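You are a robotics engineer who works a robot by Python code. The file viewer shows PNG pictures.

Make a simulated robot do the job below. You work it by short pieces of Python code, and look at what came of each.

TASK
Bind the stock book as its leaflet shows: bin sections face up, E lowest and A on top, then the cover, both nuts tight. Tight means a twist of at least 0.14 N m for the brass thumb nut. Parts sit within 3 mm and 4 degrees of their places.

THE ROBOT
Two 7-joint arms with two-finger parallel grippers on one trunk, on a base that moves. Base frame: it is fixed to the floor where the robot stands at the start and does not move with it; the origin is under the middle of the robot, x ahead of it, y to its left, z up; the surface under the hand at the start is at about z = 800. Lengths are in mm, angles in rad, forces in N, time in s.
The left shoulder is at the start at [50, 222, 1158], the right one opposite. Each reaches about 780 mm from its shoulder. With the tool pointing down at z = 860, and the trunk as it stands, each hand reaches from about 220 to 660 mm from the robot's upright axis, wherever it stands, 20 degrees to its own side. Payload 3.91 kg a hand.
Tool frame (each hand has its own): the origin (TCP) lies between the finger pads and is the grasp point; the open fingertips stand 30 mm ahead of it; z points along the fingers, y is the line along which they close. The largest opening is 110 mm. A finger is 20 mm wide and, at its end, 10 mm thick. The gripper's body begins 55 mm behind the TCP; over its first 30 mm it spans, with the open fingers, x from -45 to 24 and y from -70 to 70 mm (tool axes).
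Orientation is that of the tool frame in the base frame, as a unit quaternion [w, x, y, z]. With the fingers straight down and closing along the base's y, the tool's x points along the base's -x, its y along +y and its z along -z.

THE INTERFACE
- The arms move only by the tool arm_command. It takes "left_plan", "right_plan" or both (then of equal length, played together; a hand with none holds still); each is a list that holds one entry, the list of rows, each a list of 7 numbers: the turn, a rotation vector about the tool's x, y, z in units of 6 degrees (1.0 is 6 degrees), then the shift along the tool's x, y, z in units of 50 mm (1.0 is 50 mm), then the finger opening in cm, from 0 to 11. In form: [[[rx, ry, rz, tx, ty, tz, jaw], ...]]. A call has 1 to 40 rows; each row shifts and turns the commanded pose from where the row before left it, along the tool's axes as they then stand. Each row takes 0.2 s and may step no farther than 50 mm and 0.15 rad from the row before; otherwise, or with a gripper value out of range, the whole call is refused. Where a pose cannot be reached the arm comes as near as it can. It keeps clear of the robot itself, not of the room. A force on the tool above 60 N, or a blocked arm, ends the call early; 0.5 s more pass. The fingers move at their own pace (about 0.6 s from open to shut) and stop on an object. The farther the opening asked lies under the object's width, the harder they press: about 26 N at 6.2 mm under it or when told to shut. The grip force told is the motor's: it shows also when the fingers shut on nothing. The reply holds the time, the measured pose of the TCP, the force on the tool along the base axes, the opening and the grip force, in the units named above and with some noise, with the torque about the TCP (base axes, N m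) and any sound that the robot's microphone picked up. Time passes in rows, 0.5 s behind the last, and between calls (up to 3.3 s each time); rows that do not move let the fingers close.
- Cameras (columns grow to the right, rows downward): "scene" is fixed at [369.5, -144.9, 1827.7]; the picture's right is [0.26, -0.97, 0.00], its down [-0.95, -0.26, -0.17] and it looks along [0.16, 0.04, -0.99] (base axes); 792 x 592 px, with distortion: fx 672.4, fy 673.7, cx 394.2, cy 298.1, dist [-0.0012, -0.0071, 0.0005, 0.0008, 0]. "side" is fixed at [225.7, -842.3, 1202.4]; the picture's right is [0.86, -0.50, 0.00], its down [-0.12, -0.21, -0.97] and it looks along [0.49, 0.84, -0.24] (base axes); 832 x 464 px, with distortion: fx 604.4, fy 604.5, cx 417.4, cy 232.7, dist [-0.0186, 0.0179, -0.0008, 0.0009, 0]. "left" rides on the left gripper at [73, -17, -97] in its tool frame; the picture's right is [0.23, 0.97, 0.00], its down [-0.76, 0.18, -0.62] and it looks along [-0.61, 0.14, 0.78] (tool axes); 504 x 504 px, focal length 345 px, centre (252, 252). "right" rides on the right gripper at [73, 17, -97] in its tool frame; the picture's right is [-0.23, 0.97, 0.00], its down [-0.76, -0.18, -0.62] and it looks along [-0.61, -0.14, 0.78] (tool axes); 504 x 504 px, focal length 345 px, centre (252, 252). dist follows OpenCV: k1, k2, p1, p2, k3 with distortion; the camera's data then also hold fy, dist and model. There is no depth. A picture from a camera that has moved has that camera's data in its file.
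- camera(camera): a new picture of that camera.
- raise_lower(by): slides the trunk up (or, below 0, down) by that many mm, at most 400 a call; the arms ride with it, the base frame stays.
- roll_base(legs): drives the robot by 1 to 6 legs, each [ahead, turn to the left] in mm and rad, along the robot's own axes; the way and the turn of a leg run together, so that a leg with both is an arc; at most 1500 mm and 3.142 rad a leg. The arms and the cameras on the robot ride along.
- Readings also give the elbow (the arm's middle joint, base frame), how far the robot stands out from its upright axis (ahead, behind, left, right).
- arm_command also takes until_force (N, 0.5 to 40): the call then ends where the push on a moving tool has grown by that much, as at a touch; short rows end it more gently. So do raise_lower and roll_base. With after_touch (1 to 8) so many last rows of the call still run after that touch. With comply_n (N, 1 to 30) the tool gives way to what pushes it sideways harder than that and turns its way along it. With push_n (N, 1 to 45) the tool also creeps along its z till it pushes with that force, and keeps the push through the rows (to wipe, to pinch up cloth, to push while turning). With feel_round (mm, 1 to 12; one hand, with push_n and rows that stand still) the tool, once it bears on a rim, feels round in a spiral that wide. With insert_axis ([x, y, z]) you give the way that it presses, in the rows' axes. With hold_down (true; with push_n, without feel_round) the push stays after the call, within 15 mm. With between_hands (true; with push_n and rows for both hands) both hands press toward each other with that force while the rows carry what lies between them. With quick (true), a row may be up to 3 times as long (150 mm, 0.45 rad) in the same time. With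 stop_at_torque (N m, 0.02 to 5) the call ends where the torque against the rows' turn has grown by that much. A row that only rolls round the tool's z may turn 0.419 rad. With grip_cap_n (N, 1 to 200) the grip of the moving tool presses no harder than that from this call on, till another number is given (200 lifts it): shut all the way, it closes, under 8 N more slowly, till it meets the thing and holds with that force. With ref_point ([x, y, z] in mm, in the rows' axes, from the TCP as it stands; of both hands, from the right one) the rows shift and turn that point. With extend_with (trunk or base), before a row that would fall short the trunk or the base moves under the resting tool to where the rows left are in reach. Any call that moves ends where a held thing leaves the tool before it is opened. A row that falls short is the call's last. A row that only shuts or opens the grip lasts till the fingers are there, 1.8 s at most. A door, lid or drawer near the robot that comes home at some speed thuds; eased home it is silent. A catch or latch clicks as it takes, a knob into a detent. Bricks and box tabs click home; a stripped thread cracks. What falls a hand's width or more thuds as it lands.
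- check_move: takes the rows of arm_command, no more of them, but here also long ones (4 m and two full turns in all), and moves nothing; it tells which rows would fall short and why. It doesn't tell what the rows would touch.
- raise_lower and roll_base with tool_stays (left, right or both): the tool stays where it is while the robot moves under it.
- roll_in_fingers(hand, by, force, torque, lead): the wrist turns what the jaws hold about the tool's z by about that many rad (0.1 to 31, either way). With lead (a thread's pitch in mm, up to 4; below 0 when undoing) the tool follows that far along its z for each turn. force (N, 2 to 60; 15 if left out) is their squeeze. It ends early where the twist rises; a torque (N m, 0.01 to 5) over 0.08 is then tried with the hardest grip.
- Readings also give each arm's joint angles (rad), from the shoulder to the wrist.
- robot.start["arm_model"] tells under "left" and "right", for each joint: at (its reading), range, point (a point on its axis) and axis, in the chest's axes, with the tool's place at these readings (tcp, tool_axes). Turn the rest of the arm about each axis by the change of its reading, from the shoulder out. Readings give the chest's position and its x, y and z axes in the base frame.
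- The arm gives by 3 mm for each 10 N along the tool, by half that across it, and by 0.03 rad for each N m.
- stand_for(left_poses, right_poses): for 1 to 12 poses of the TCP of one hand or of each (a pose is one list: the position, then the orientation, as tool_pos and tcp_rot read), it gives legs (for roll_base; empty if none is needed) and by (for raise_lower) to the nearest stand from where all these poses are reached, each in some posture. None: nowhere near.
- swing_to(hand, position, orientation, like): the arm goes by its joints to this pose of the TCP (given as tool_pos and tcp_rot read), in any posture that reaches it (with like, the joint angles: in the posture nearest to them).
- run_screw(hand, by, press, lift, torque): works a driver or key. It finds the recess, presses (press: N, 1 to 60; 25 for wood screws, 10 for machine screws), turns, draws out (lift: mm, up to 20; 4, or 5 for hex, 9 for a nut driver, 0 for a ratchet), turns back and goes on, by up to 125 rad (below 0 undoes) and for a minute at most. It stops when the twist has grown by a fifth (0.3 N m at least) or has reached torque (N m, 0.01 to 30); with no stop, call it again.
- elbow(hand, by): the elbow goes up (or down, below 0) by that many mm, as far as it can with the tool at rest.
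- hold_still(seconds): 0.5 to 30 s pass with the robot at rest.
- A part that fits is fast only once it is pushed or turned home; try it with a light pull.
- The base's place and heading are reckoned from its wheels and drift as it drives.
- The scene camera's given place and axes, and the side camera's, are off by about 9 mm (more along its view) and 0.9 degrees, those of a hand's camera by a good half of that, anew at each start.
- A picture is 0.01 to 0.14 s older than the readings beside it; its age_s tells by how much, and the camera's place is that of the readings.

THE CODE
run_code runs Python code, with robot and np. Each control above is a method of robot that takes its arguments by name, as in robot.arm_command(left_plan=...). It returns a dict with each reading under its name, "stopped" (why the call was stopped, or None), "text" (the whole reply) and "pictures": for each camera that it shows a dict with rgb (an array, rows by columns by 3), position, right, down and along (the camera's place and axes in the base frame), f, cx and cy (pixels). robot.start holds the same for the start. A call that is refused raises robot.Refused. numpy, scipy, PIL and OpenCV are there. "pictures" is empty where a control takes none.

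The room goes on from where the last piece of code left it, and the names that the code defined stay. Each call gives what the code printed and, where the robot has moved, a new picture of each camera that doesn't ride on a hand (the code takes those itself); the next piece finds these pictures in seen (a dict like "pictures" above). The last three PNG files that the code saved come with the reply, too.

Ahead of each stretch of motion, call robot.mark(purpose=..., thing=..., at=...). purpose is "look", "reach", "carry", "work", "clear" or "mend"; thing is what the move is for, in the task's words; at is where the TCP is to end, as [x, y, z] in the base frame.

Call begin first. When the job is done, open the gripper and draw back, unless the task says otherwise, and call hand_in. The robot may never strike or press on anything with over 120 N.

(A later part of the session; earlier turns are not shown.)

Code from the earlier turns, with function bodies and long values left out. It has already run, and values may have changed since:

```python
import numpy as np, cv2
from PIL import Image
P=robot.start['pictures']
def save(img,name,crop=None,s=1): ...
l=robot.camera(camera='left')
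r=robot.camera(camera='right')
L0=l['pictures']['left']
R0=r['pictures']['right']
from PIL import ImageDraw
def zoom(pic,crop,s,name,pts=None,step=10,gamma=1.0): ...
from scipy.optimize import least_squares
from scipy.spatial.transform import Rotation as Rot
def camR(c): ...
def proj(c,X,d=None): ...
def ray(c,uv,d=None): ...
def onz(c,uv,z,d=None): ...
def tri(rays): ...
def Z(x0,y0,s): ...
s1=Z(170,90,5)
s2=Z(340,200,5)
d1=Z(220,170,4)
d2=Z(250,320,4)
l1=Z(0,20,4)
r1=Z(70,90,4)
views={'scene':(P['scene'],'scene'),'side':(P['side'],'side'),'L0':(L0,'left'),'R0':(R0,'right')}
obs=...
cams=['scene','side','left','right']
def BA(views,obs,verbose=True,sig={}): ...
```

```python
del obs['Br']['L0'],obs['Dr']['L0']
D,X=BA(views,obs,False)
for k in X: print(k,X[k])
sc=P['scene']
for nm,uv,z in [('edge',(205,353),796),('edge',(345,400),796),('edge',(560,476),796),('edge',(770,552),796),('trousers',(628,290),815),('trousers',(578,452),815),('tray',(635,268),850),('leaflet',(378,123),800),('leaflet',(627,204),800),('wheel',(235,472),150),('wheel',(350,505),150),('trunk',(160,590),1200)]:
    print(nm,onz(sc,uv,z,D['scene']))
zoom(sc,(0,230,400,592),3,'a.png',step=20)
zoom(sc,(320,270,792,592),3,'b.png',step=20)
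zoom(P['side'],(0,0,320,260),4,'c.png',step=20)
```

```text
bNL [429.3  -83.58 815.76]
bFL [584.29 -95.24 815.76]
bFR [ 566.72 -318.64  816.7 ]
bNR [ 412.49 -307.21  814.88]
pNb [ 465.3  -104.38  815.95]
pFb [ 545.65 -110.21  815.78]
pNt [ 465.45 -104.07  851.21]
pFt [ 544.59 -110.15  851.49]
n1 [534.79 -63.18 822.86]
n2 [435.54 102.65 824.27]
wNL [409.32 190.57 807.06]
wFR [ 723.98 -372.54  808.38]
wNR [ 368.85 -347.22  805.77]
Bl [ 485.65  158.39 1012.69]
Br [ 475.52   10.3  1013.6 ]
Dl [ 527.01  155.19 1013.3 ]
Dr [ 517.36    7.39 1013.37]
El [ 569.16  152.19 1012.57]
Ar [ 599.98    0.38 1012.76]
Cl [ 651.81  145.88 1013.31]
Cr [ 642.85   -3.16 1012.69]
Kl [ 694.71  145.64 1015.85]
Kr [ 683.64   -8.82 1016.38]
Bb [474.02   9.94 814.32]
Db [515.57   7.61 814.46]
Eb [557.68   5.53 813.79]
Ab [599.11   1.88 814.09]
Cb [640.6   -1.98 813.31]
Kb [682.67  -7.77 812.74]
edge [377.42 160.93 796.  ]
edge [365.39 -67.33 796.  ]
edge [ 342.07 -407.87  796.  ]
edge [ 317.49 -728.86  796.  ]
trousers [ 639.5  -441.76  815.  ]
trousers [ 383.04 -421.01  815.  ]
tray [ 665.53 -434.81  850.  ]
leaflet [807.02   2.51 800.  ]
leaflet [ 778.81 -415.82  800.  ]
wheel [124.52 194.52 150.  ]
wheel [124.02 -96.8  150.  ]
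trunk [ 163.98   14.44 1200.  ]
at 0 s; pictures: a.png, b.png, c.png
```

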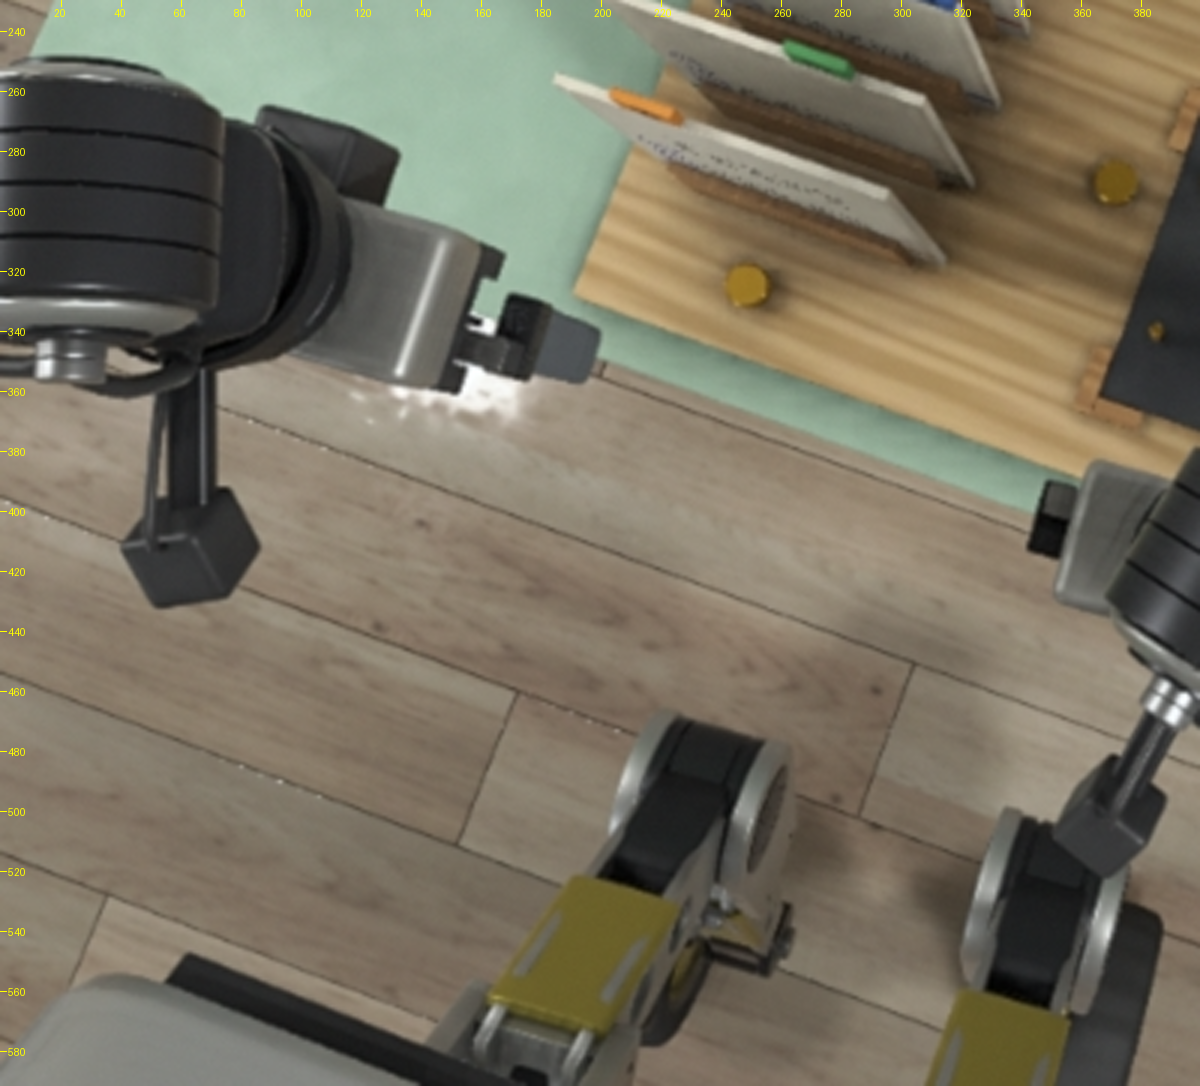

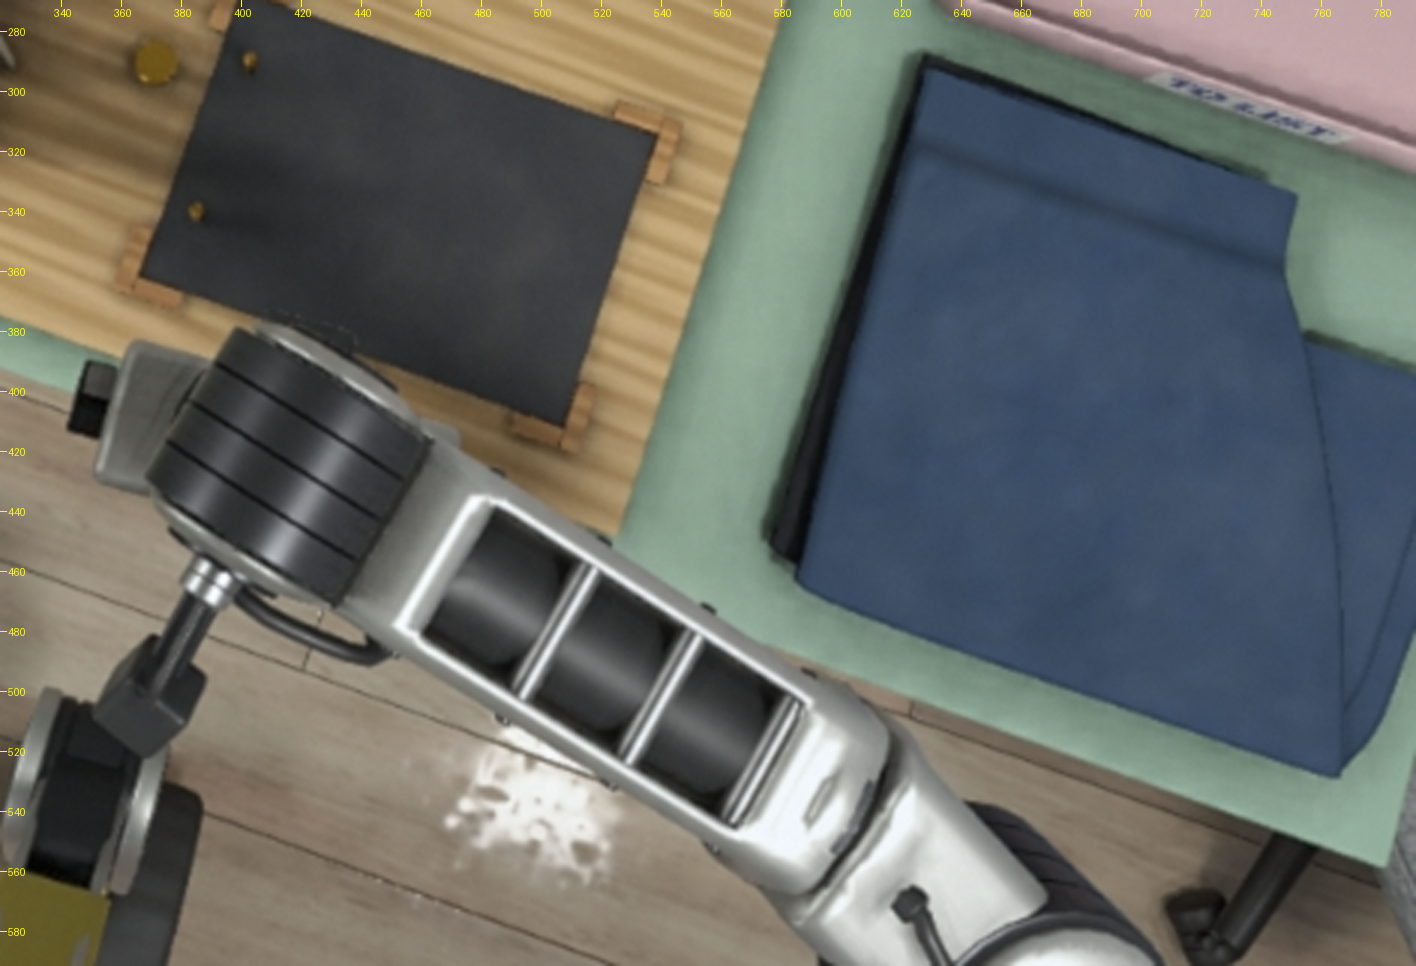

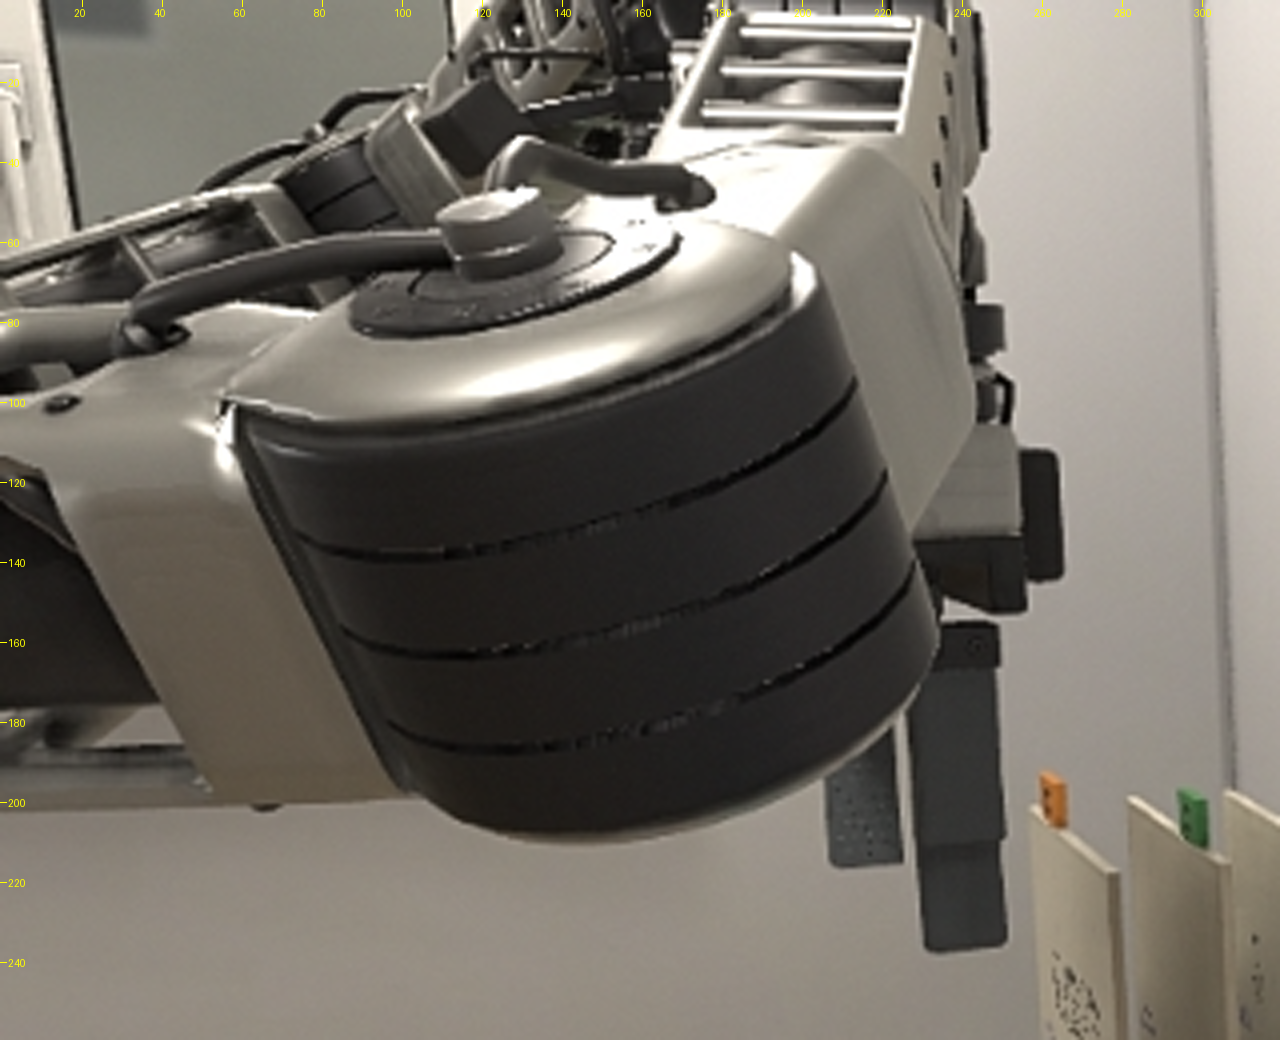

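```python
for nm,uv,z in [('body',(363,383),1160),('body',(351,428),1160),('body',(472,413),1160),('fing',(343,402),1125)]:
    print(nm,onz(sc,uv,z,D['scene']))
AM=robot.start['arm_model']
def FK(hand,q,chest):
    m=AM[hand];R=np.eye(3);t=np.zeros(3);pts=[]
    for i in range(7):
        p=np.array(m['point'][i]);a=np.array(m['axis'][i]);a=a/np.linalg.norm(a)
        pts.append(R@p+t+chest)
        Ri=Rot.from_rotvec(a*(q[i]-m['at'][i])).as_matrix()
        t=R@(p-Ri@p)+t;R=R@Ri
    return R@np.array(m['tcp'])+t+chest,R@np.array(m['tool_axes']).T,np.array(pts)
def IK(hand,p,R,chest,q0,w=0.5):
    rg=np.array(AM[hand]['range'])
    def f(q):
        pp,RR,_=FK(hand,q,chest)
        return np.r_[pp-p,200*Rot.from_matrix(RR@R.T).as_rotvec(),w*(q-q0)]
    s=least_squares(f,np.clip(q0,rg[:,0]+.06,rg[:,1]-.06),bounds=(rg[:,0]+.05,rg[:,1]-.05))
    return s.x,np.linalg.norm(s.fun[:6])
def q2R(q): return Rot.from_quat([q[1],q[2],q[3],q[0]]).as_matrix()
def R2q(R):
    x,y,z,w=Rot.from_matrix(R).as_quat();return [w,x,y,z]
psi=np.radians(-4.2)
U=np.array([np.cos(psi),np.sin(psi),0]);V=np.array([-np.sin(psi),np.cos(psi),0]);Zv=np.array([0,0,1.])
# plate frame columns: b (holes->tabs), a (E side->A side), n (face)
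Rrack=np.array([Zv,V,-U]).T
def Rbook(th): return np.array([-V*np.cos(th)+Zv*np.sin(th),U,V*np.sin(th)+Zv*np.cos(th)]).T
def Rgrip(al,opt):
    z=np.array([-np.cos(al),np.sin(al),0]);y=np.array([0,0,-1. if opt==1 else 1.]);return np.array([np.cross(y,z),y,z]).T
def interp(p0,R0_,p1,R1,n):
    rv=Rot.from_matrix(R1@R0_.T).as_rotvec()
    return [(p0+(p1-p0)*t,Rot.from_rotvec(rv*t).as_matrix()@R0_) for t in np.arange(1,n+1)/n]
PM=np.array([505.1,-107.1,851.])
q0=np.array(robot.start['right_joint angles']);ch0=np.array(robot.start['chest position'])
for dx in (130,):
  for opt in (1,2):
    for al in (0,20,35):
        ch=ch0+[dx,0,0];G=Rgrip(np.radians(al),opt);g=np.array([180,-al*1.2,0])
        ps=[(np.array([689,68,828.])+Rrack@g,Rrack@G),(np.array([689,68,900.])+Rrack@g,Rrack@G),(np.array([675,-100,900.])+Rrack@g,Rrack@G),(PM+Rbook(.17)@g,Rbook(.17)@G)]
        q=q0.copy();p,R,_=FK('right',q,ch)
        print('opt',opt,'al',al)
        for pp,RR in ps:
            em=0
            for a,b in interp(p,R,pp,RR,6):
                q,e=IK('right',a,b,ch,q);em=max(e,em)
            p,R=pp,RR
            print('  ',pp,q,round(em,1),FK('right',q,ch)[2][3])
```

```text
body [ 388.39 -108.53 1160.  ]
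body [ 343.17 -108.96 1160.  ]
body [ 388.4 -219.9 1160. ]
fing [ 364.96  -91.66 1125.  ]
opt 1 al 0
   [ 689.   68. 1008.] [ 1.65 -0.35 -1.57  0.33 -1.53  1.62 -0.81] 2.6 [ 450.9  -100.25 1179.18]
   [ 689.   68. 1080.] [ 1.79 -0.35 -1.57  0.31 -1.44  1.71 -0.82] 9.0 [ 445.27 -100.25 1216.88]
   [ 675. -100. 1080.] [ 1.79  0.3  -1.56  1.08 -1.42  1.73 -0.7 ] 0.0 [ 462.81 -289.32 1220.67]
   [ 492.11 -284.03  881.45] [ 0.81  1.3  -1.47  1.48 -0.12  1.23 -0.63] 0.0 [ 252.61 -502.66 1090.54]
opt 1 al 20
   [ 687.24   44.06 1008.  ] [ 1.51  0.06 -1.33  0.92 -1.55  1.45 -0.66] 0.0 [ 477.24 -219.57 1145.94]
   [ 687.24   44.06 1080.  ] [ 1.64  0.02 -1.28  0.84 -1.5   1.56 -0.66] 0.0 [ 475.94 -208.59 1185.37]
   [ 673.24 -123.94 1080.  ] [ 1.58  0.51 -1.22  1.23 -1.44  1.65 -0.74] 0.0 [ 447.91 -350.7  1166.78]
   [ 468.17 -282.27  881.45] [ 0.4   1.49 -1.25  1.79  0.23  0.88 -0.98] 0.0 [ 202.03 -516.59 1120.81]
opt 1 al 35
   [ 685.92   26.11 1008.  ] [ 1.41  0.25 -1.25  1.12 -1.45  1.27 -0.7 ] 0.0 [ 469.56 -276.98 1118.01]
   [ 685.92   26.11 1080.  ] [ 1.54  0.23 -1.21  1.07 -1.39  1.38 -0.66] 0.0 [ 473.5  -270.05 1155.89]
   [ 671.92 -141.89 1080.  ] [ 1.47  0.65 -1.13  1.29 -1.29  1.51 -0.84] 0.0 [ 427.13 -386.62 1142.3 ]
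   [ 450.22 -280.95  881.45] [ 0.32  1.57 -1.35  1.97  0.72  0.79 -1.5 ] 0.0 [ 189.23 -519.18 1141.69]
opt 2 al 0
   [ 689.   68. 1008.] [ 1.85  0.01 -1.9   1.35 -1.57  1.19 -2.95] 109.8 [ 467.11 -205.03 1234.12]
   [ 689.   68. 1080.] [ 1.86  0.04 -1.68  1.32 -1.57  1.4  -2.95] 119.1 [ 465.31 -213.4  1241.86]
   [ 675. -100. 1080.] [ 1.98  0.43 -1.83  1.71 -1.57  1.38 -2.95] 126.7 [ 436.09 -328.99 1264.79]
   [ 492.11 -284.03  881.45] [ 0.08  0.37  0.46  1.53 -1.39  1.96 -2.95] 100.2 [ 219.46 -337.48  886.05]
opt 2 al 20
   [ 687.24   44.06 1008.  ] [ 1.92  0.19 -2.03  1.55 -1.57  0.76 -2.95] 95.3 [ 459.45 -261.18 1252.02]
   [ 687.24   44.06 1080.  ] [ 1.89  0.25 -1.74  1.53 -1.57  1.05 -2.95] 104.7 [ 459.18 -275.53 1245.46]
   [ 673.24 -123.94 1080.  ] [ 2.41  0.45 -2.52  1.94 -1.57  0.43 -2.95] 125.2 [ 373.68 -339.59 1350.79]
   [ 468.17 -282.27  881.45] [-0.04  0.08  0.76  1.8  -1.57  1.91 -2.95] 100.7 [ 182.52 -260.13  862.14]
opt 2 al 35
   [ 685.92   26.11 1008.  ] [ 2.02  0.27 -2.26  1.66 -1.57  0.31 -2.95] 87.3 [ 446.56 -287.15 1272.71]
   [ 685.92   26.11 1080.  ] [ 1.95  0.39 -1.9   1.67 -1.57  0.67 -2.95] 97.7 [ 443.86 -316.57 1257.36]
   [ 671.92 -141.89 1080.  ] [ 2.36  0.63 -2.52  1.97 -1.68  0.25 -2.95] 122.8 [ 365.08 -387.16 1322.16]
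   [ 450.22 -280.95  881.45] [-0.21 -0.03  0.81  2.   -1.57  1.69 -2.95] 103.2 [ 129.7  -227.61  863.81]
at 0 s; pictures: none, as the robot has not moved
```

```python
def toChest(p,R,ch,yaw):
    C=Rot.from_rotvec([0,0,yaw]).as_matrix();return C.T@(p-ch),C.T@R
for ahead,yaw in ((70,.3),(60,.35),(85,.25)):
    ch=ch0+ahead*np.array([np.cos(yaw/2),np.sin(yaw/2),0]);C=Rot.from_rotvec([0,0,yaw]).as_matrix()
    print(ahead,yaw,'left',ch+C@(np.array(robot.start['left_tool_pos'])-ch0),'right',ch+C@(np.array(robot.start['right_tool_pos'])-ch0))
    G=Rgrip(np.radians(20),1);g=np.array([180,-24,0])
    ps=[(np.array([689,68,828.])+Rrack@g,Rrack@G),(np.array([689,68,900.])+Rrack@g,Rrack@G),(np.array([675,-100,900.])+Rrack@g,Rrack@G),(PM+Rbook(.17)@g,Rbook(.17)@G),(np.array([480,85,900.])+Rrack@g,Rrack@G),(np.array([436,103,845.]),np.array([[0,1,0],[1,0,0],[0,0,-1.]]).T)]
    q=q0.copy();p,R,_=FK('right',q,np.zeros(3))
    for pp,RR in ps:
        pc,Rc=toChest(pp,RR,ch,yaw);em=0
        for a,b in interp(p,R,pc,Rc,6):
            q,e=IK('right',a,b,np.zeros(3),q);em=max(e,em)
        p,R=pc,Rc
        print('  ',pp,q,round(em,1),ch+C@FK('right',q,np.zeros(3))[2][3])
print(robot.stand_for(right_poses=[list(map(float,list(p)+R2q(R))) for p,R in ps])['text'])
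```

```text
70 0.3 left [ 392.42  251.97 1160.7 ] right [ 470.18  -38.32 1080.2 ]
   [ 687.24   44.06 1008.  ] [ 1.49  0.47 -1.28  1.04 -1.55  1.47 -0.65] 0.0 [ 477.82 -218.94 1140.32]
   [ 687.24   44.06 1080.  ] [ 1.62  0.44 -1.25  0.97 -1.51  1.59 -0.65] 0.0 [ 478.75 -208.08 1176.7 ]
   [ 673.24 -123.94 1080.  ] [ 1.56  0.89 -1.2   1.26 -1.43  1.68 -0.79] 0.0 [ 439.59 -336.39 1163.09]
   [ 468.17 -282.27  881.45] [ 0.84  1.69 -1.91  1.69  0.56  1.09 -1.22] 0.0 [ 253.3  -475.86 1164.56]
   [ 478.24   61.06 1080.  ] [ 1.65  0.69 -1.31  1.96 -1.43  1.48  0.1 ] 0.0 [ 463.42 -281.82 1181.82]
   [436. 103. 845.] [ 1.34  0.33 -1.72  1.76 -1.83  1.4   0.2 ] 0.0 [ 472.14 -178.07 1089.83]
60 0.35 left [ 369.85  267.85 1160.7 ] right [ 462.02  -18.19 1080.2 ]
   [ 687.24   44.06 1008.  ] [ 1.48  0.54 -1.28  1.05 -1.55  1.47 -0.66] 0.0 [ 476.83 -217.82 1139.93]
   [ 687.24   44.06 1080.  ] [ 1.61  0.5  -1.25  0.98 -1.52  1.6  -0.65] 0.0 [ 478.03 -206.83 1175.62]
   [ 673.24 -123.94 1080.  ] [ 1.56  0.95 -1.19  1.26 -1.43  1.68 -0.8 ] 0.0 [ 437.61 -333.17 1162.93]
   [ 468.17 -282.27  881.45] [ 0.93  1.72 -2.03  1.67  0.58  1.12 -1.23] 0.0 [ 257.32 -468.76 1167.24]
   [ 478.24   61.06 1080.  ] [ 1.63  0.76 -1.29  1.98 -1.43  1.5   0.1 ] 0.0 [ 461.77 -280.51 1177.43]
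   [436. 103. 845.] [ 1.32  0.4  -1.69  1.78 -1.84  1.41  0.19] 0.0 [ 471.07 -178.83 1086.54]
85 0.25 left [ 419.18  235.61 1160.7 ] right [ 482.33  -58.2  1080.2 ]
   [ 687.24   44.06 1008.  ] [ 1.49  0.42 -1.29  1.06 -1.55  1.46 -0.63] 0.0 [ 482.93 -223.98 1139.88]
   [ 687.24   44.06 1080.  ] [ 1.62  0.39 -1.26  0.99 -1.51  1.59 -0.62] 0.0 [ 483.85 -213.45 1176.61]
   [ 673.24 -123.94 1080.  ] [ 1.56  0.84 -1.2   1.29 -1.43  1.67 -0.77] 0.0 [ 444.07 -342.78 1162.55]
   [ 468.17 -282.27  881.45] [ 0.77  1.67 -1.83  1.72  0.52  1.07 -1.21] 0.0 [ 249.99 -483.15 1161.97]
   [ 478.24   61.06 1080.  ] [ 1.67  0.63 -1.33  1.97 -1.42  1.46  0.13] 0.0 [ 469.32 -283.32 1186.88]
   [436. 103. 845.] [ 1.36  0.26 -1.75  1.76 -1.82  1.38  0.22] 0.0 [ 477.81 -176.55 1093.47]
legs: [[225.0, 0.0]]
by: 0.0
at 0 s; pictures: scene, side
```

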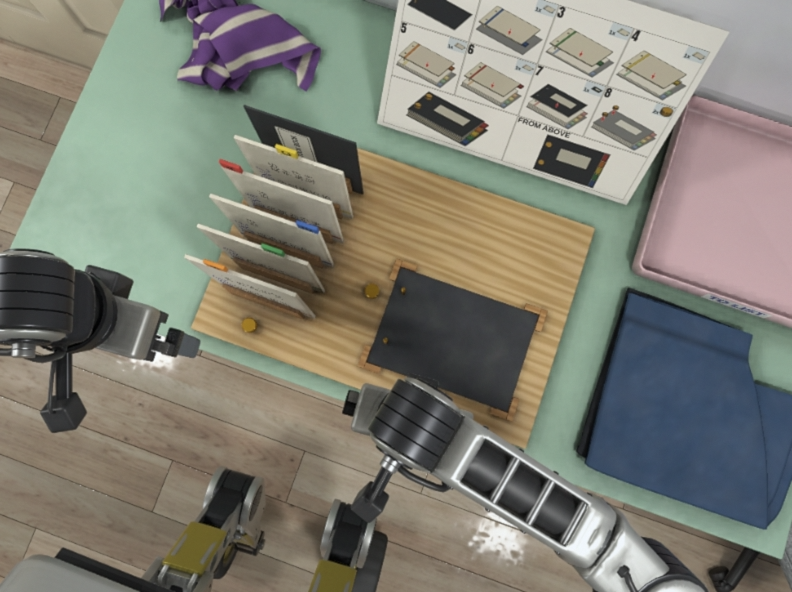

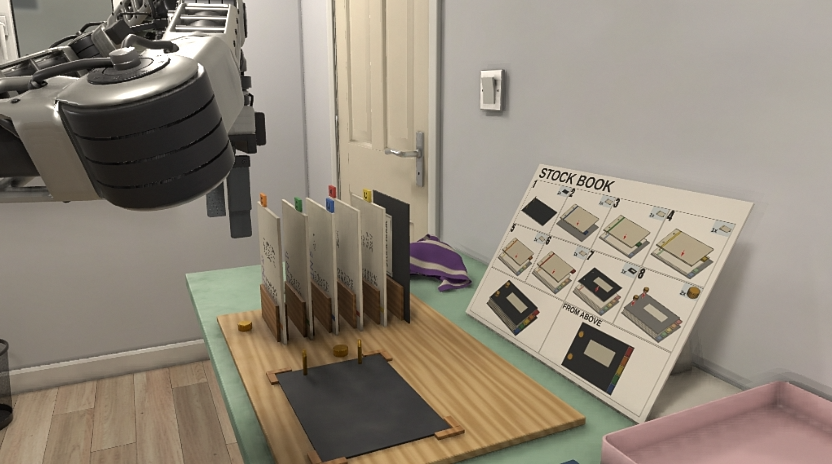

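```python
def rows_from(p,R,poses,jaws):
    rows=[]
    for (pp,RR),j in zip(poses,jaws):
        rv=Rot.from_matrix(R.T@RR).as_rotvec();t=R.T@(pp-p)
        rows.append([float(x) for x in np.r_[rv/np.radians(6),t/50,j/10]]);p,R=pp,RR
    return rows
st=robot.start
p_=np.array(st['right_tool_pos']);R_=q2R(st['right_tcp_rot'])
for ahead,yaw in ((70,.3),(90,.33)):
    ch=ch0+ahead*np.array([np.cos(yaw/2),np.sin(yaw/2),0])
    pl=[toChest(pp,RR,ch,yaw) for pp,RR in ps[:5]];pl=[(a+ch0,b) for a,b in pl]
    o=robot.check_move(right_plan=[rows_from(p_,R_,pl,[30]*5)]);print(o['text'])
def avg(cam,n=6):
    ims=[robot.camera(camera=cam)['pictures'][cam] for _ in range(n)]
    c=dict(ims[-1]);c['rgbf']=np.mean([i['rgb'].astype(np.float32) for i in ims],0);c['rgb']=np.round(c['rgbf']).astype(np.uint8)
    for k in ('position','right','down','along'): c[k]=np.mean([i[k] for i in ims],0)
    return c
S0=avg('scene',8);D0=avg('side',8);R0a=avg('right',4)
zoom(S0,(355,260,425,365),12,'a.png',step=5,gamma=.7)
zoom(D0,(290,328,375,385),14,'b.png',step=5,gamma=.7)
zoom(R0a,(305,145,385,250),12,'c.png',step=5,gamma=.7)
```

```text
every row is in reach
every row is in reach
at 0 s; pictures: scene, side, a.png, b.png, c.png
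```

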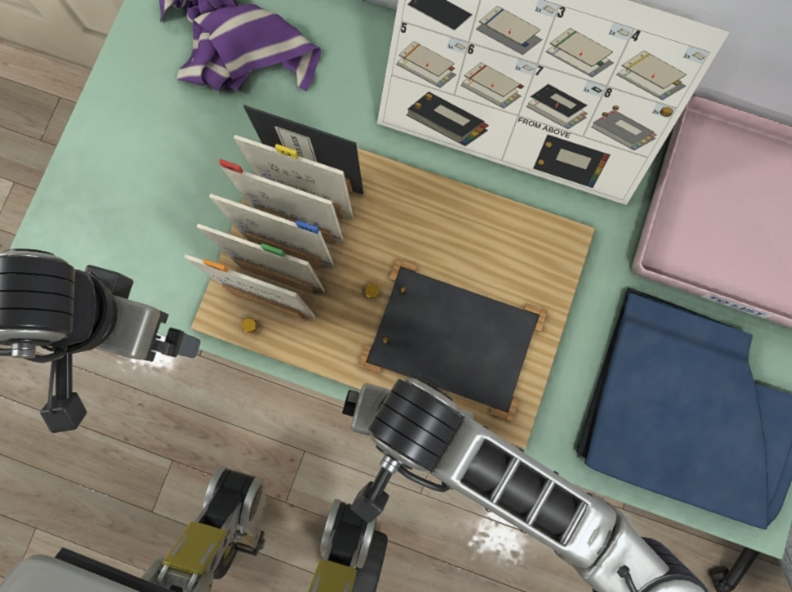

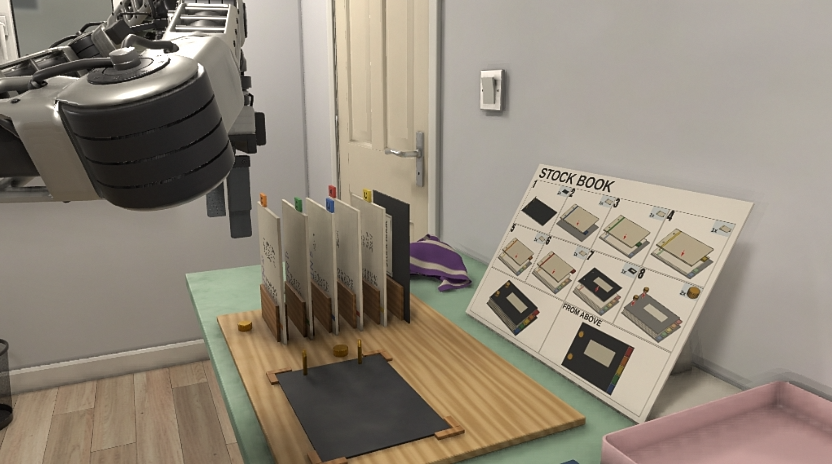

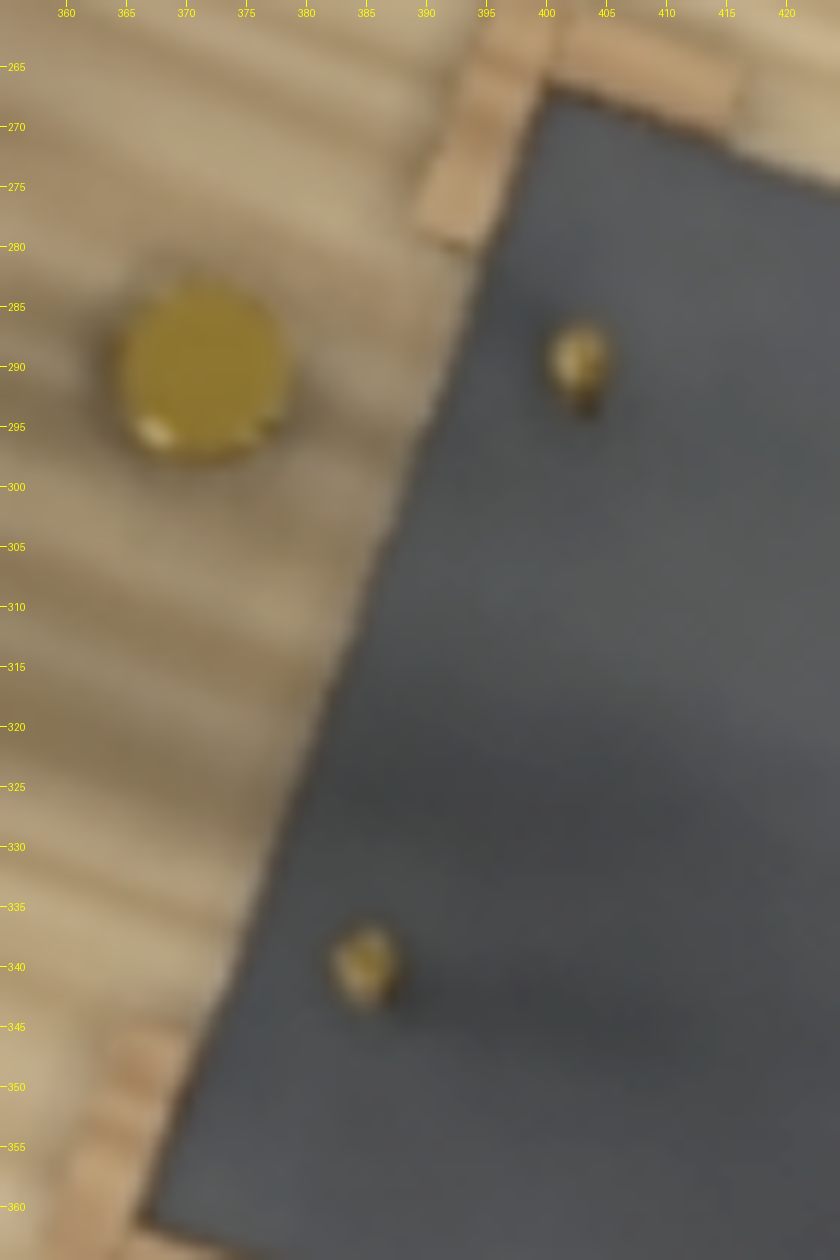

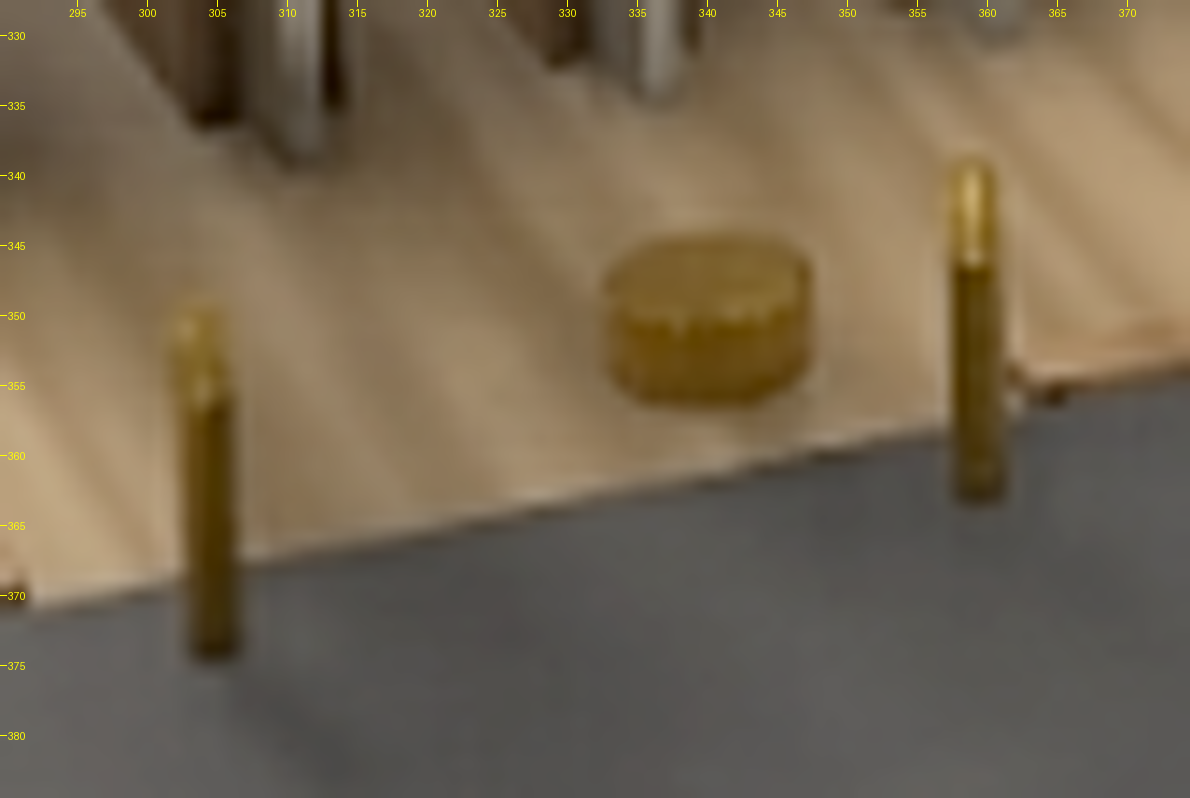

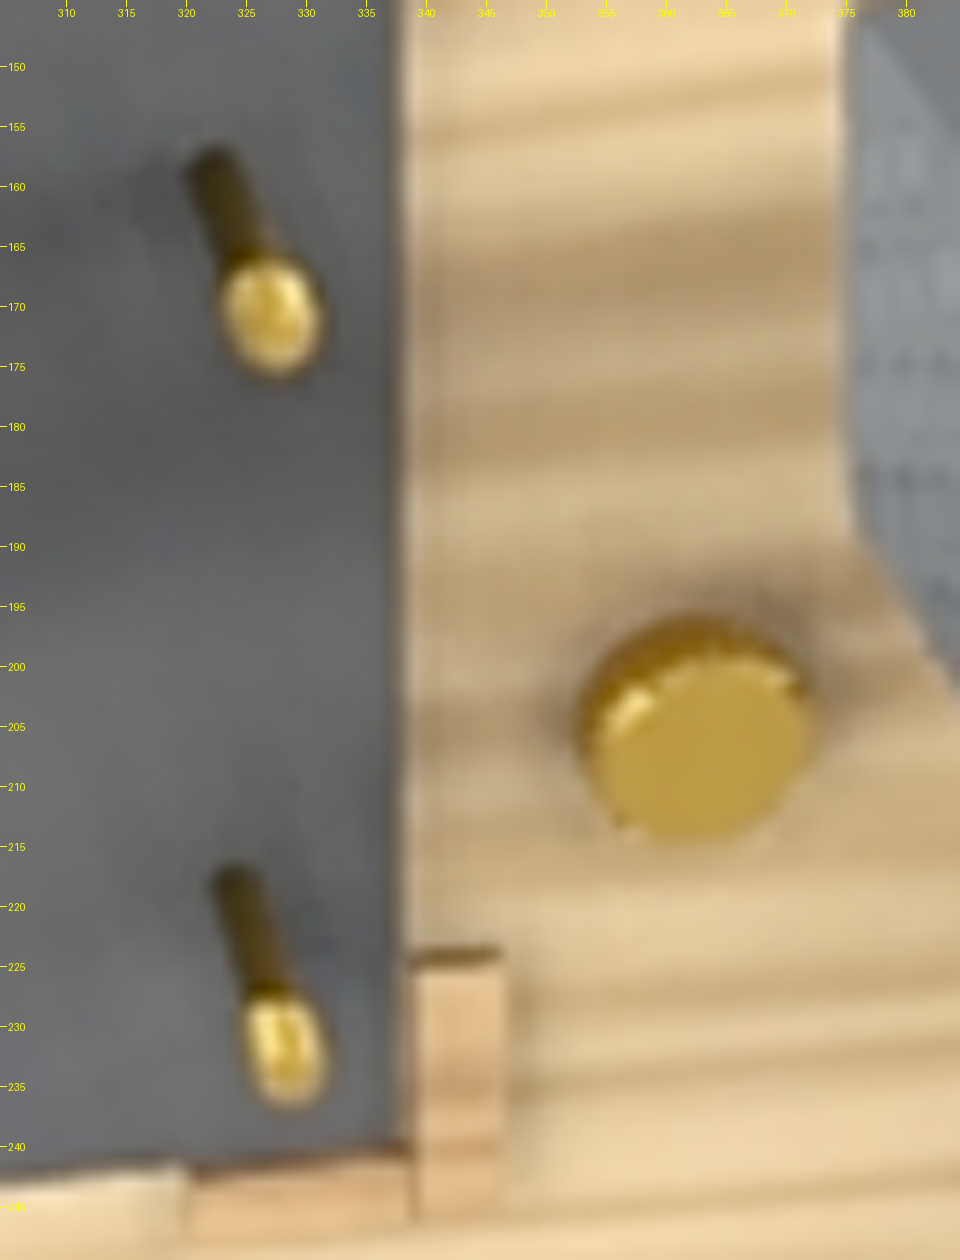

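```python
robot.mark(purpose='reach',thing='bin section E',at=[562,53,1008])
o=robot.roll_base(legs=[[80,0.32]]);print(o['text'])
last=o
R1=avg('right',3)
zoom(R1,(0,0,504,504),2,'a.png',step=20)
```

```text
clock: 1.8
left_tool_pos: [398.1, 258.3, 1160.7]
left_tcp_rot: [0.0, -0.156, 0.988, -0.001]
left_force: [0.5, -0.7, -0.9]
left_moment: [0.01, -0.02, -0.02]
left_finger_gap: 110.0
left_finger_force: 0.0
left_joint angles: [1.92, 0.651, -1.346, 1.817, -1.175, 1.909, -1.874]
left_elbow: [226.6, 466.7, 1245.3]
right_tool_pos: [477.6, -30.5, 1079.5]
right_tcp_rot: [-0.001, -0.154, 0.988, 0.0]
right_force: [-0.5, -1.4, -0.5]
right_moment: [0.01, 0.0, 0.04]
right_finger_gap: 110.1
right_finger_force: 0.1
right_joint angles: [1.606, 0.785, -1.216, 2.033, -1.37, 1.897, -1.855]
right_elbow: [465.2, -305.8, 1172.6]
trunk travel left (down, up): [-400.0, 82.0]
robot x, y, heading: [76.3, 10.7, 0.309]
stands out: [425.0, 293.0, 452.0, 486.0]
chest position: [77.4, 12.0, 1159.7]
chest axes: [[0.9521, 0.3058, 0.0], [-0.3058, 0.9521, -0.0002], [-0.0001, 0.0001, 1.0]]
at 2 s; pictures: scene, side, a.png
```

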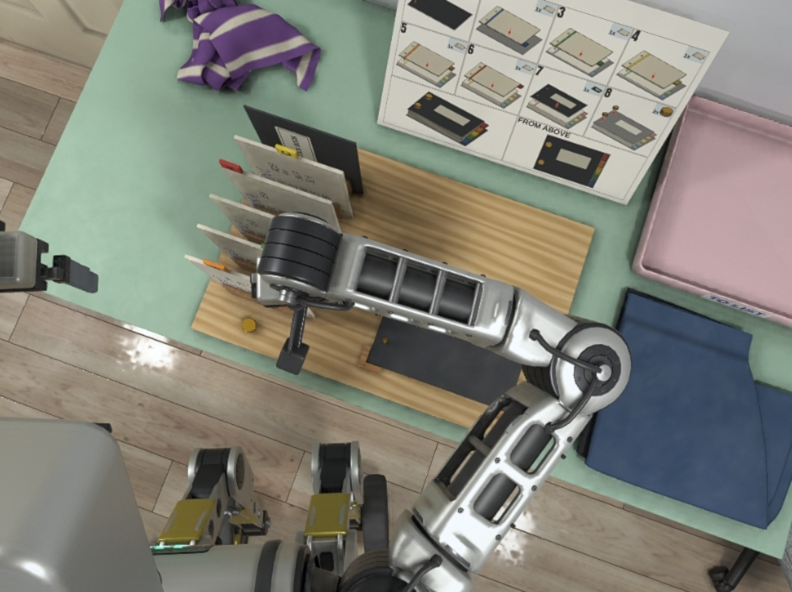

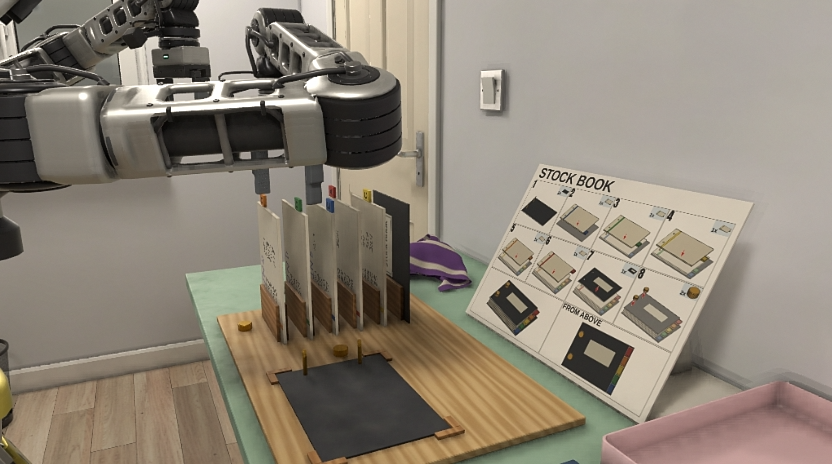

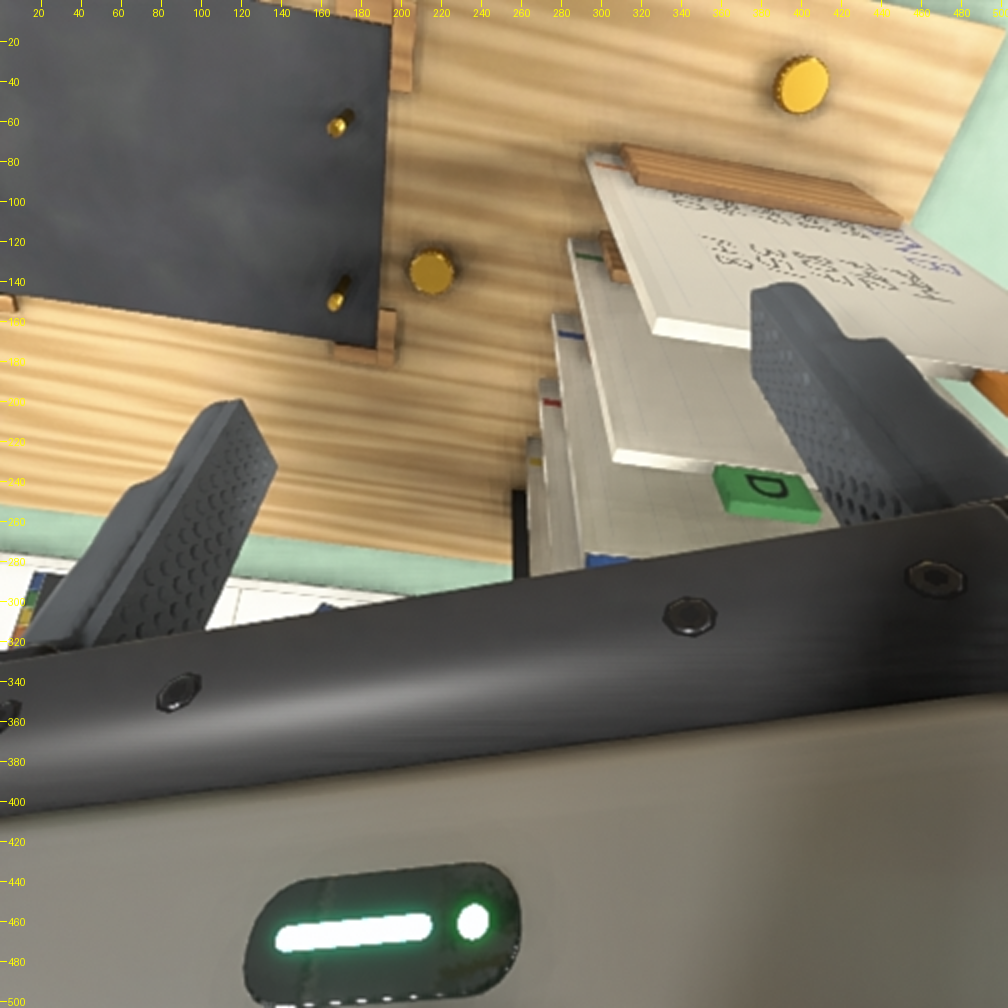

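```python
from scipy.spatial.transform import Slerp
from scipy.interpolate import CubicSpline, PchipInterpolator
def pose(o,h='right'): return np.array(o[h+'_tool_pos'],float),q2R(o[h+'_tcp_rot'])
def brief(o):
    print('t',o['clock'],'stop',o['stopped'],'pos',o['right_tool_pos'],'rot',o['right_tcp_rot'],'F',o['right_force'],'M',o['right_moment'],'gap',o['right_finger_gap'],'grip',o['right_finger_force'],'q',o['right_joint angles'],'elb',o['right_elbow'],'chest',o['chest position'])
    for ln in o['text'].split('\n'):
        if not any(ln.startswith(k) for k in ('clock','left_','right_tool','right_tcp','right_force','right_moment','right_finger','right_joint','right_elbow','trunk tr','robot x','stands out','chest')): print('  >>',ln)
def path(p0,R0_,wps,vmax=36,wmax=0.13,ease=True,nmin=1):
    """smooth poses through waypoints (p,R)"""
    Ps=np.array([p0]+[w[0] for w in wps]);Rs=[R0_]+[w[1] for w in wps]
    rv=np.array([Rot.from_matrix(R@Rs[-1].T).as_rotvec() for R in Rs])
    c=np.r_[0,np.cumsum([max(np.linalg.norm(Ps[i+1]-Ps[i])/vmax,np.linalg.norm(Rot.from_matrix(Rs[i+1]@Rs[i].T).as_rotvec())/wmax,1e-3) for i in range(len(wps))])]
    f=PchipInterpolator(c,np.c_[Ps,rv]);s=np.linspace(0,c[-1],400);Y=f(s)
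    RR=Rot.from_rotvec(Y[:,3:])
    ds=np.maximum(np.linalg.norm(np.diff(Y[:,:3],axis=0),axis=1)/vmax,(RR[1:]*RR[:-1].inv()).magnitude()/wmax)+1e-9
    Lc=np.r_[0,np.cumsum(ds)];n=max(nmin,int(np.ceil(Lc[-1]+(1.0 if ease else 0))))
    w=np.ones(n)
    if ease and n>=3: w[0]=w[-1]=.5
    t=np.cumsum(w)/w.sum()*Lc[-1];Y=f(np.interp(t,Lc,s))
    return [(y[:3],Rot.from_rotvec(y[3:]).as_matrix()@Rs[-1]) for y in Y]
CMD=list(pose(last));JAW=110.
def send(poses,jaws,check=False,**kw):
    global last,CMD,JAW
    if np.isscalar(jaws): jaws=[jaws]*len(poses)
    rows=rows_from(CMD[0],CMD[1],poses,jaws)
    if check:
        t=robot.check_move(right_plan=[rows])['text']
        if 'every row is in reach' not in t: print(t);raise Exception('not in reach')
    last=robot.arm_command(right_plan=[rows],**kw);brief(last)
    p,R=pose(last);JAW=jaws[-1]
    print('   rows',len(rows),'err',p-poses[-1][0],np.degrees(Rot.from_matrix(R@poses[-1][1].T).as_rotvec()))
    CMD=[p,R] if last['stopped'] else list(poses[-1])
    return last
G=Rgrip(np.radians(20),1);g=np.array([180,-24,0.])
Rg=Rrack@G
pE=np.array([561.7,54,1008.])
robot.mark(purpose='reach',thing='bin section E',at=pE.tolist())
ps_=path(*CMD,[(pE-64*Rg[:,2],Rg)])
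send(ps_,list(np.linspace(110,30,len(ps_)+1)[1:]),check=True)
R2=avg('right',3);o2=last;S2=avg('scene',3);D2=avg('side',3)
zoom(R2,(0,0,504,330),3,'a.png',step=20)
```

```text
t 5.7 stop None pos [561.4, 31.8, 1069.9] rot [-0.121, 0.72, 0.671, 0.128] F [-0.7, 0.5, 0.4] M [-0.03, -0.01, 0.01] gap 29.8 grip 0.1 q [1.642, 0.773, -1.368, 1.763, -1.407, 1.461, -0.178] elb [468.7, -301.8, 1176.8] chest [77.7, 12.0, 1159.3]
  >> right joints allow a turn about the tool's z of: [3.142, -2.793]
   rows 17 err [ 1.3  -0.37  1.76] [0.3  0.12 0.19]
at 6 s; pictures: scene, side, a.png
```

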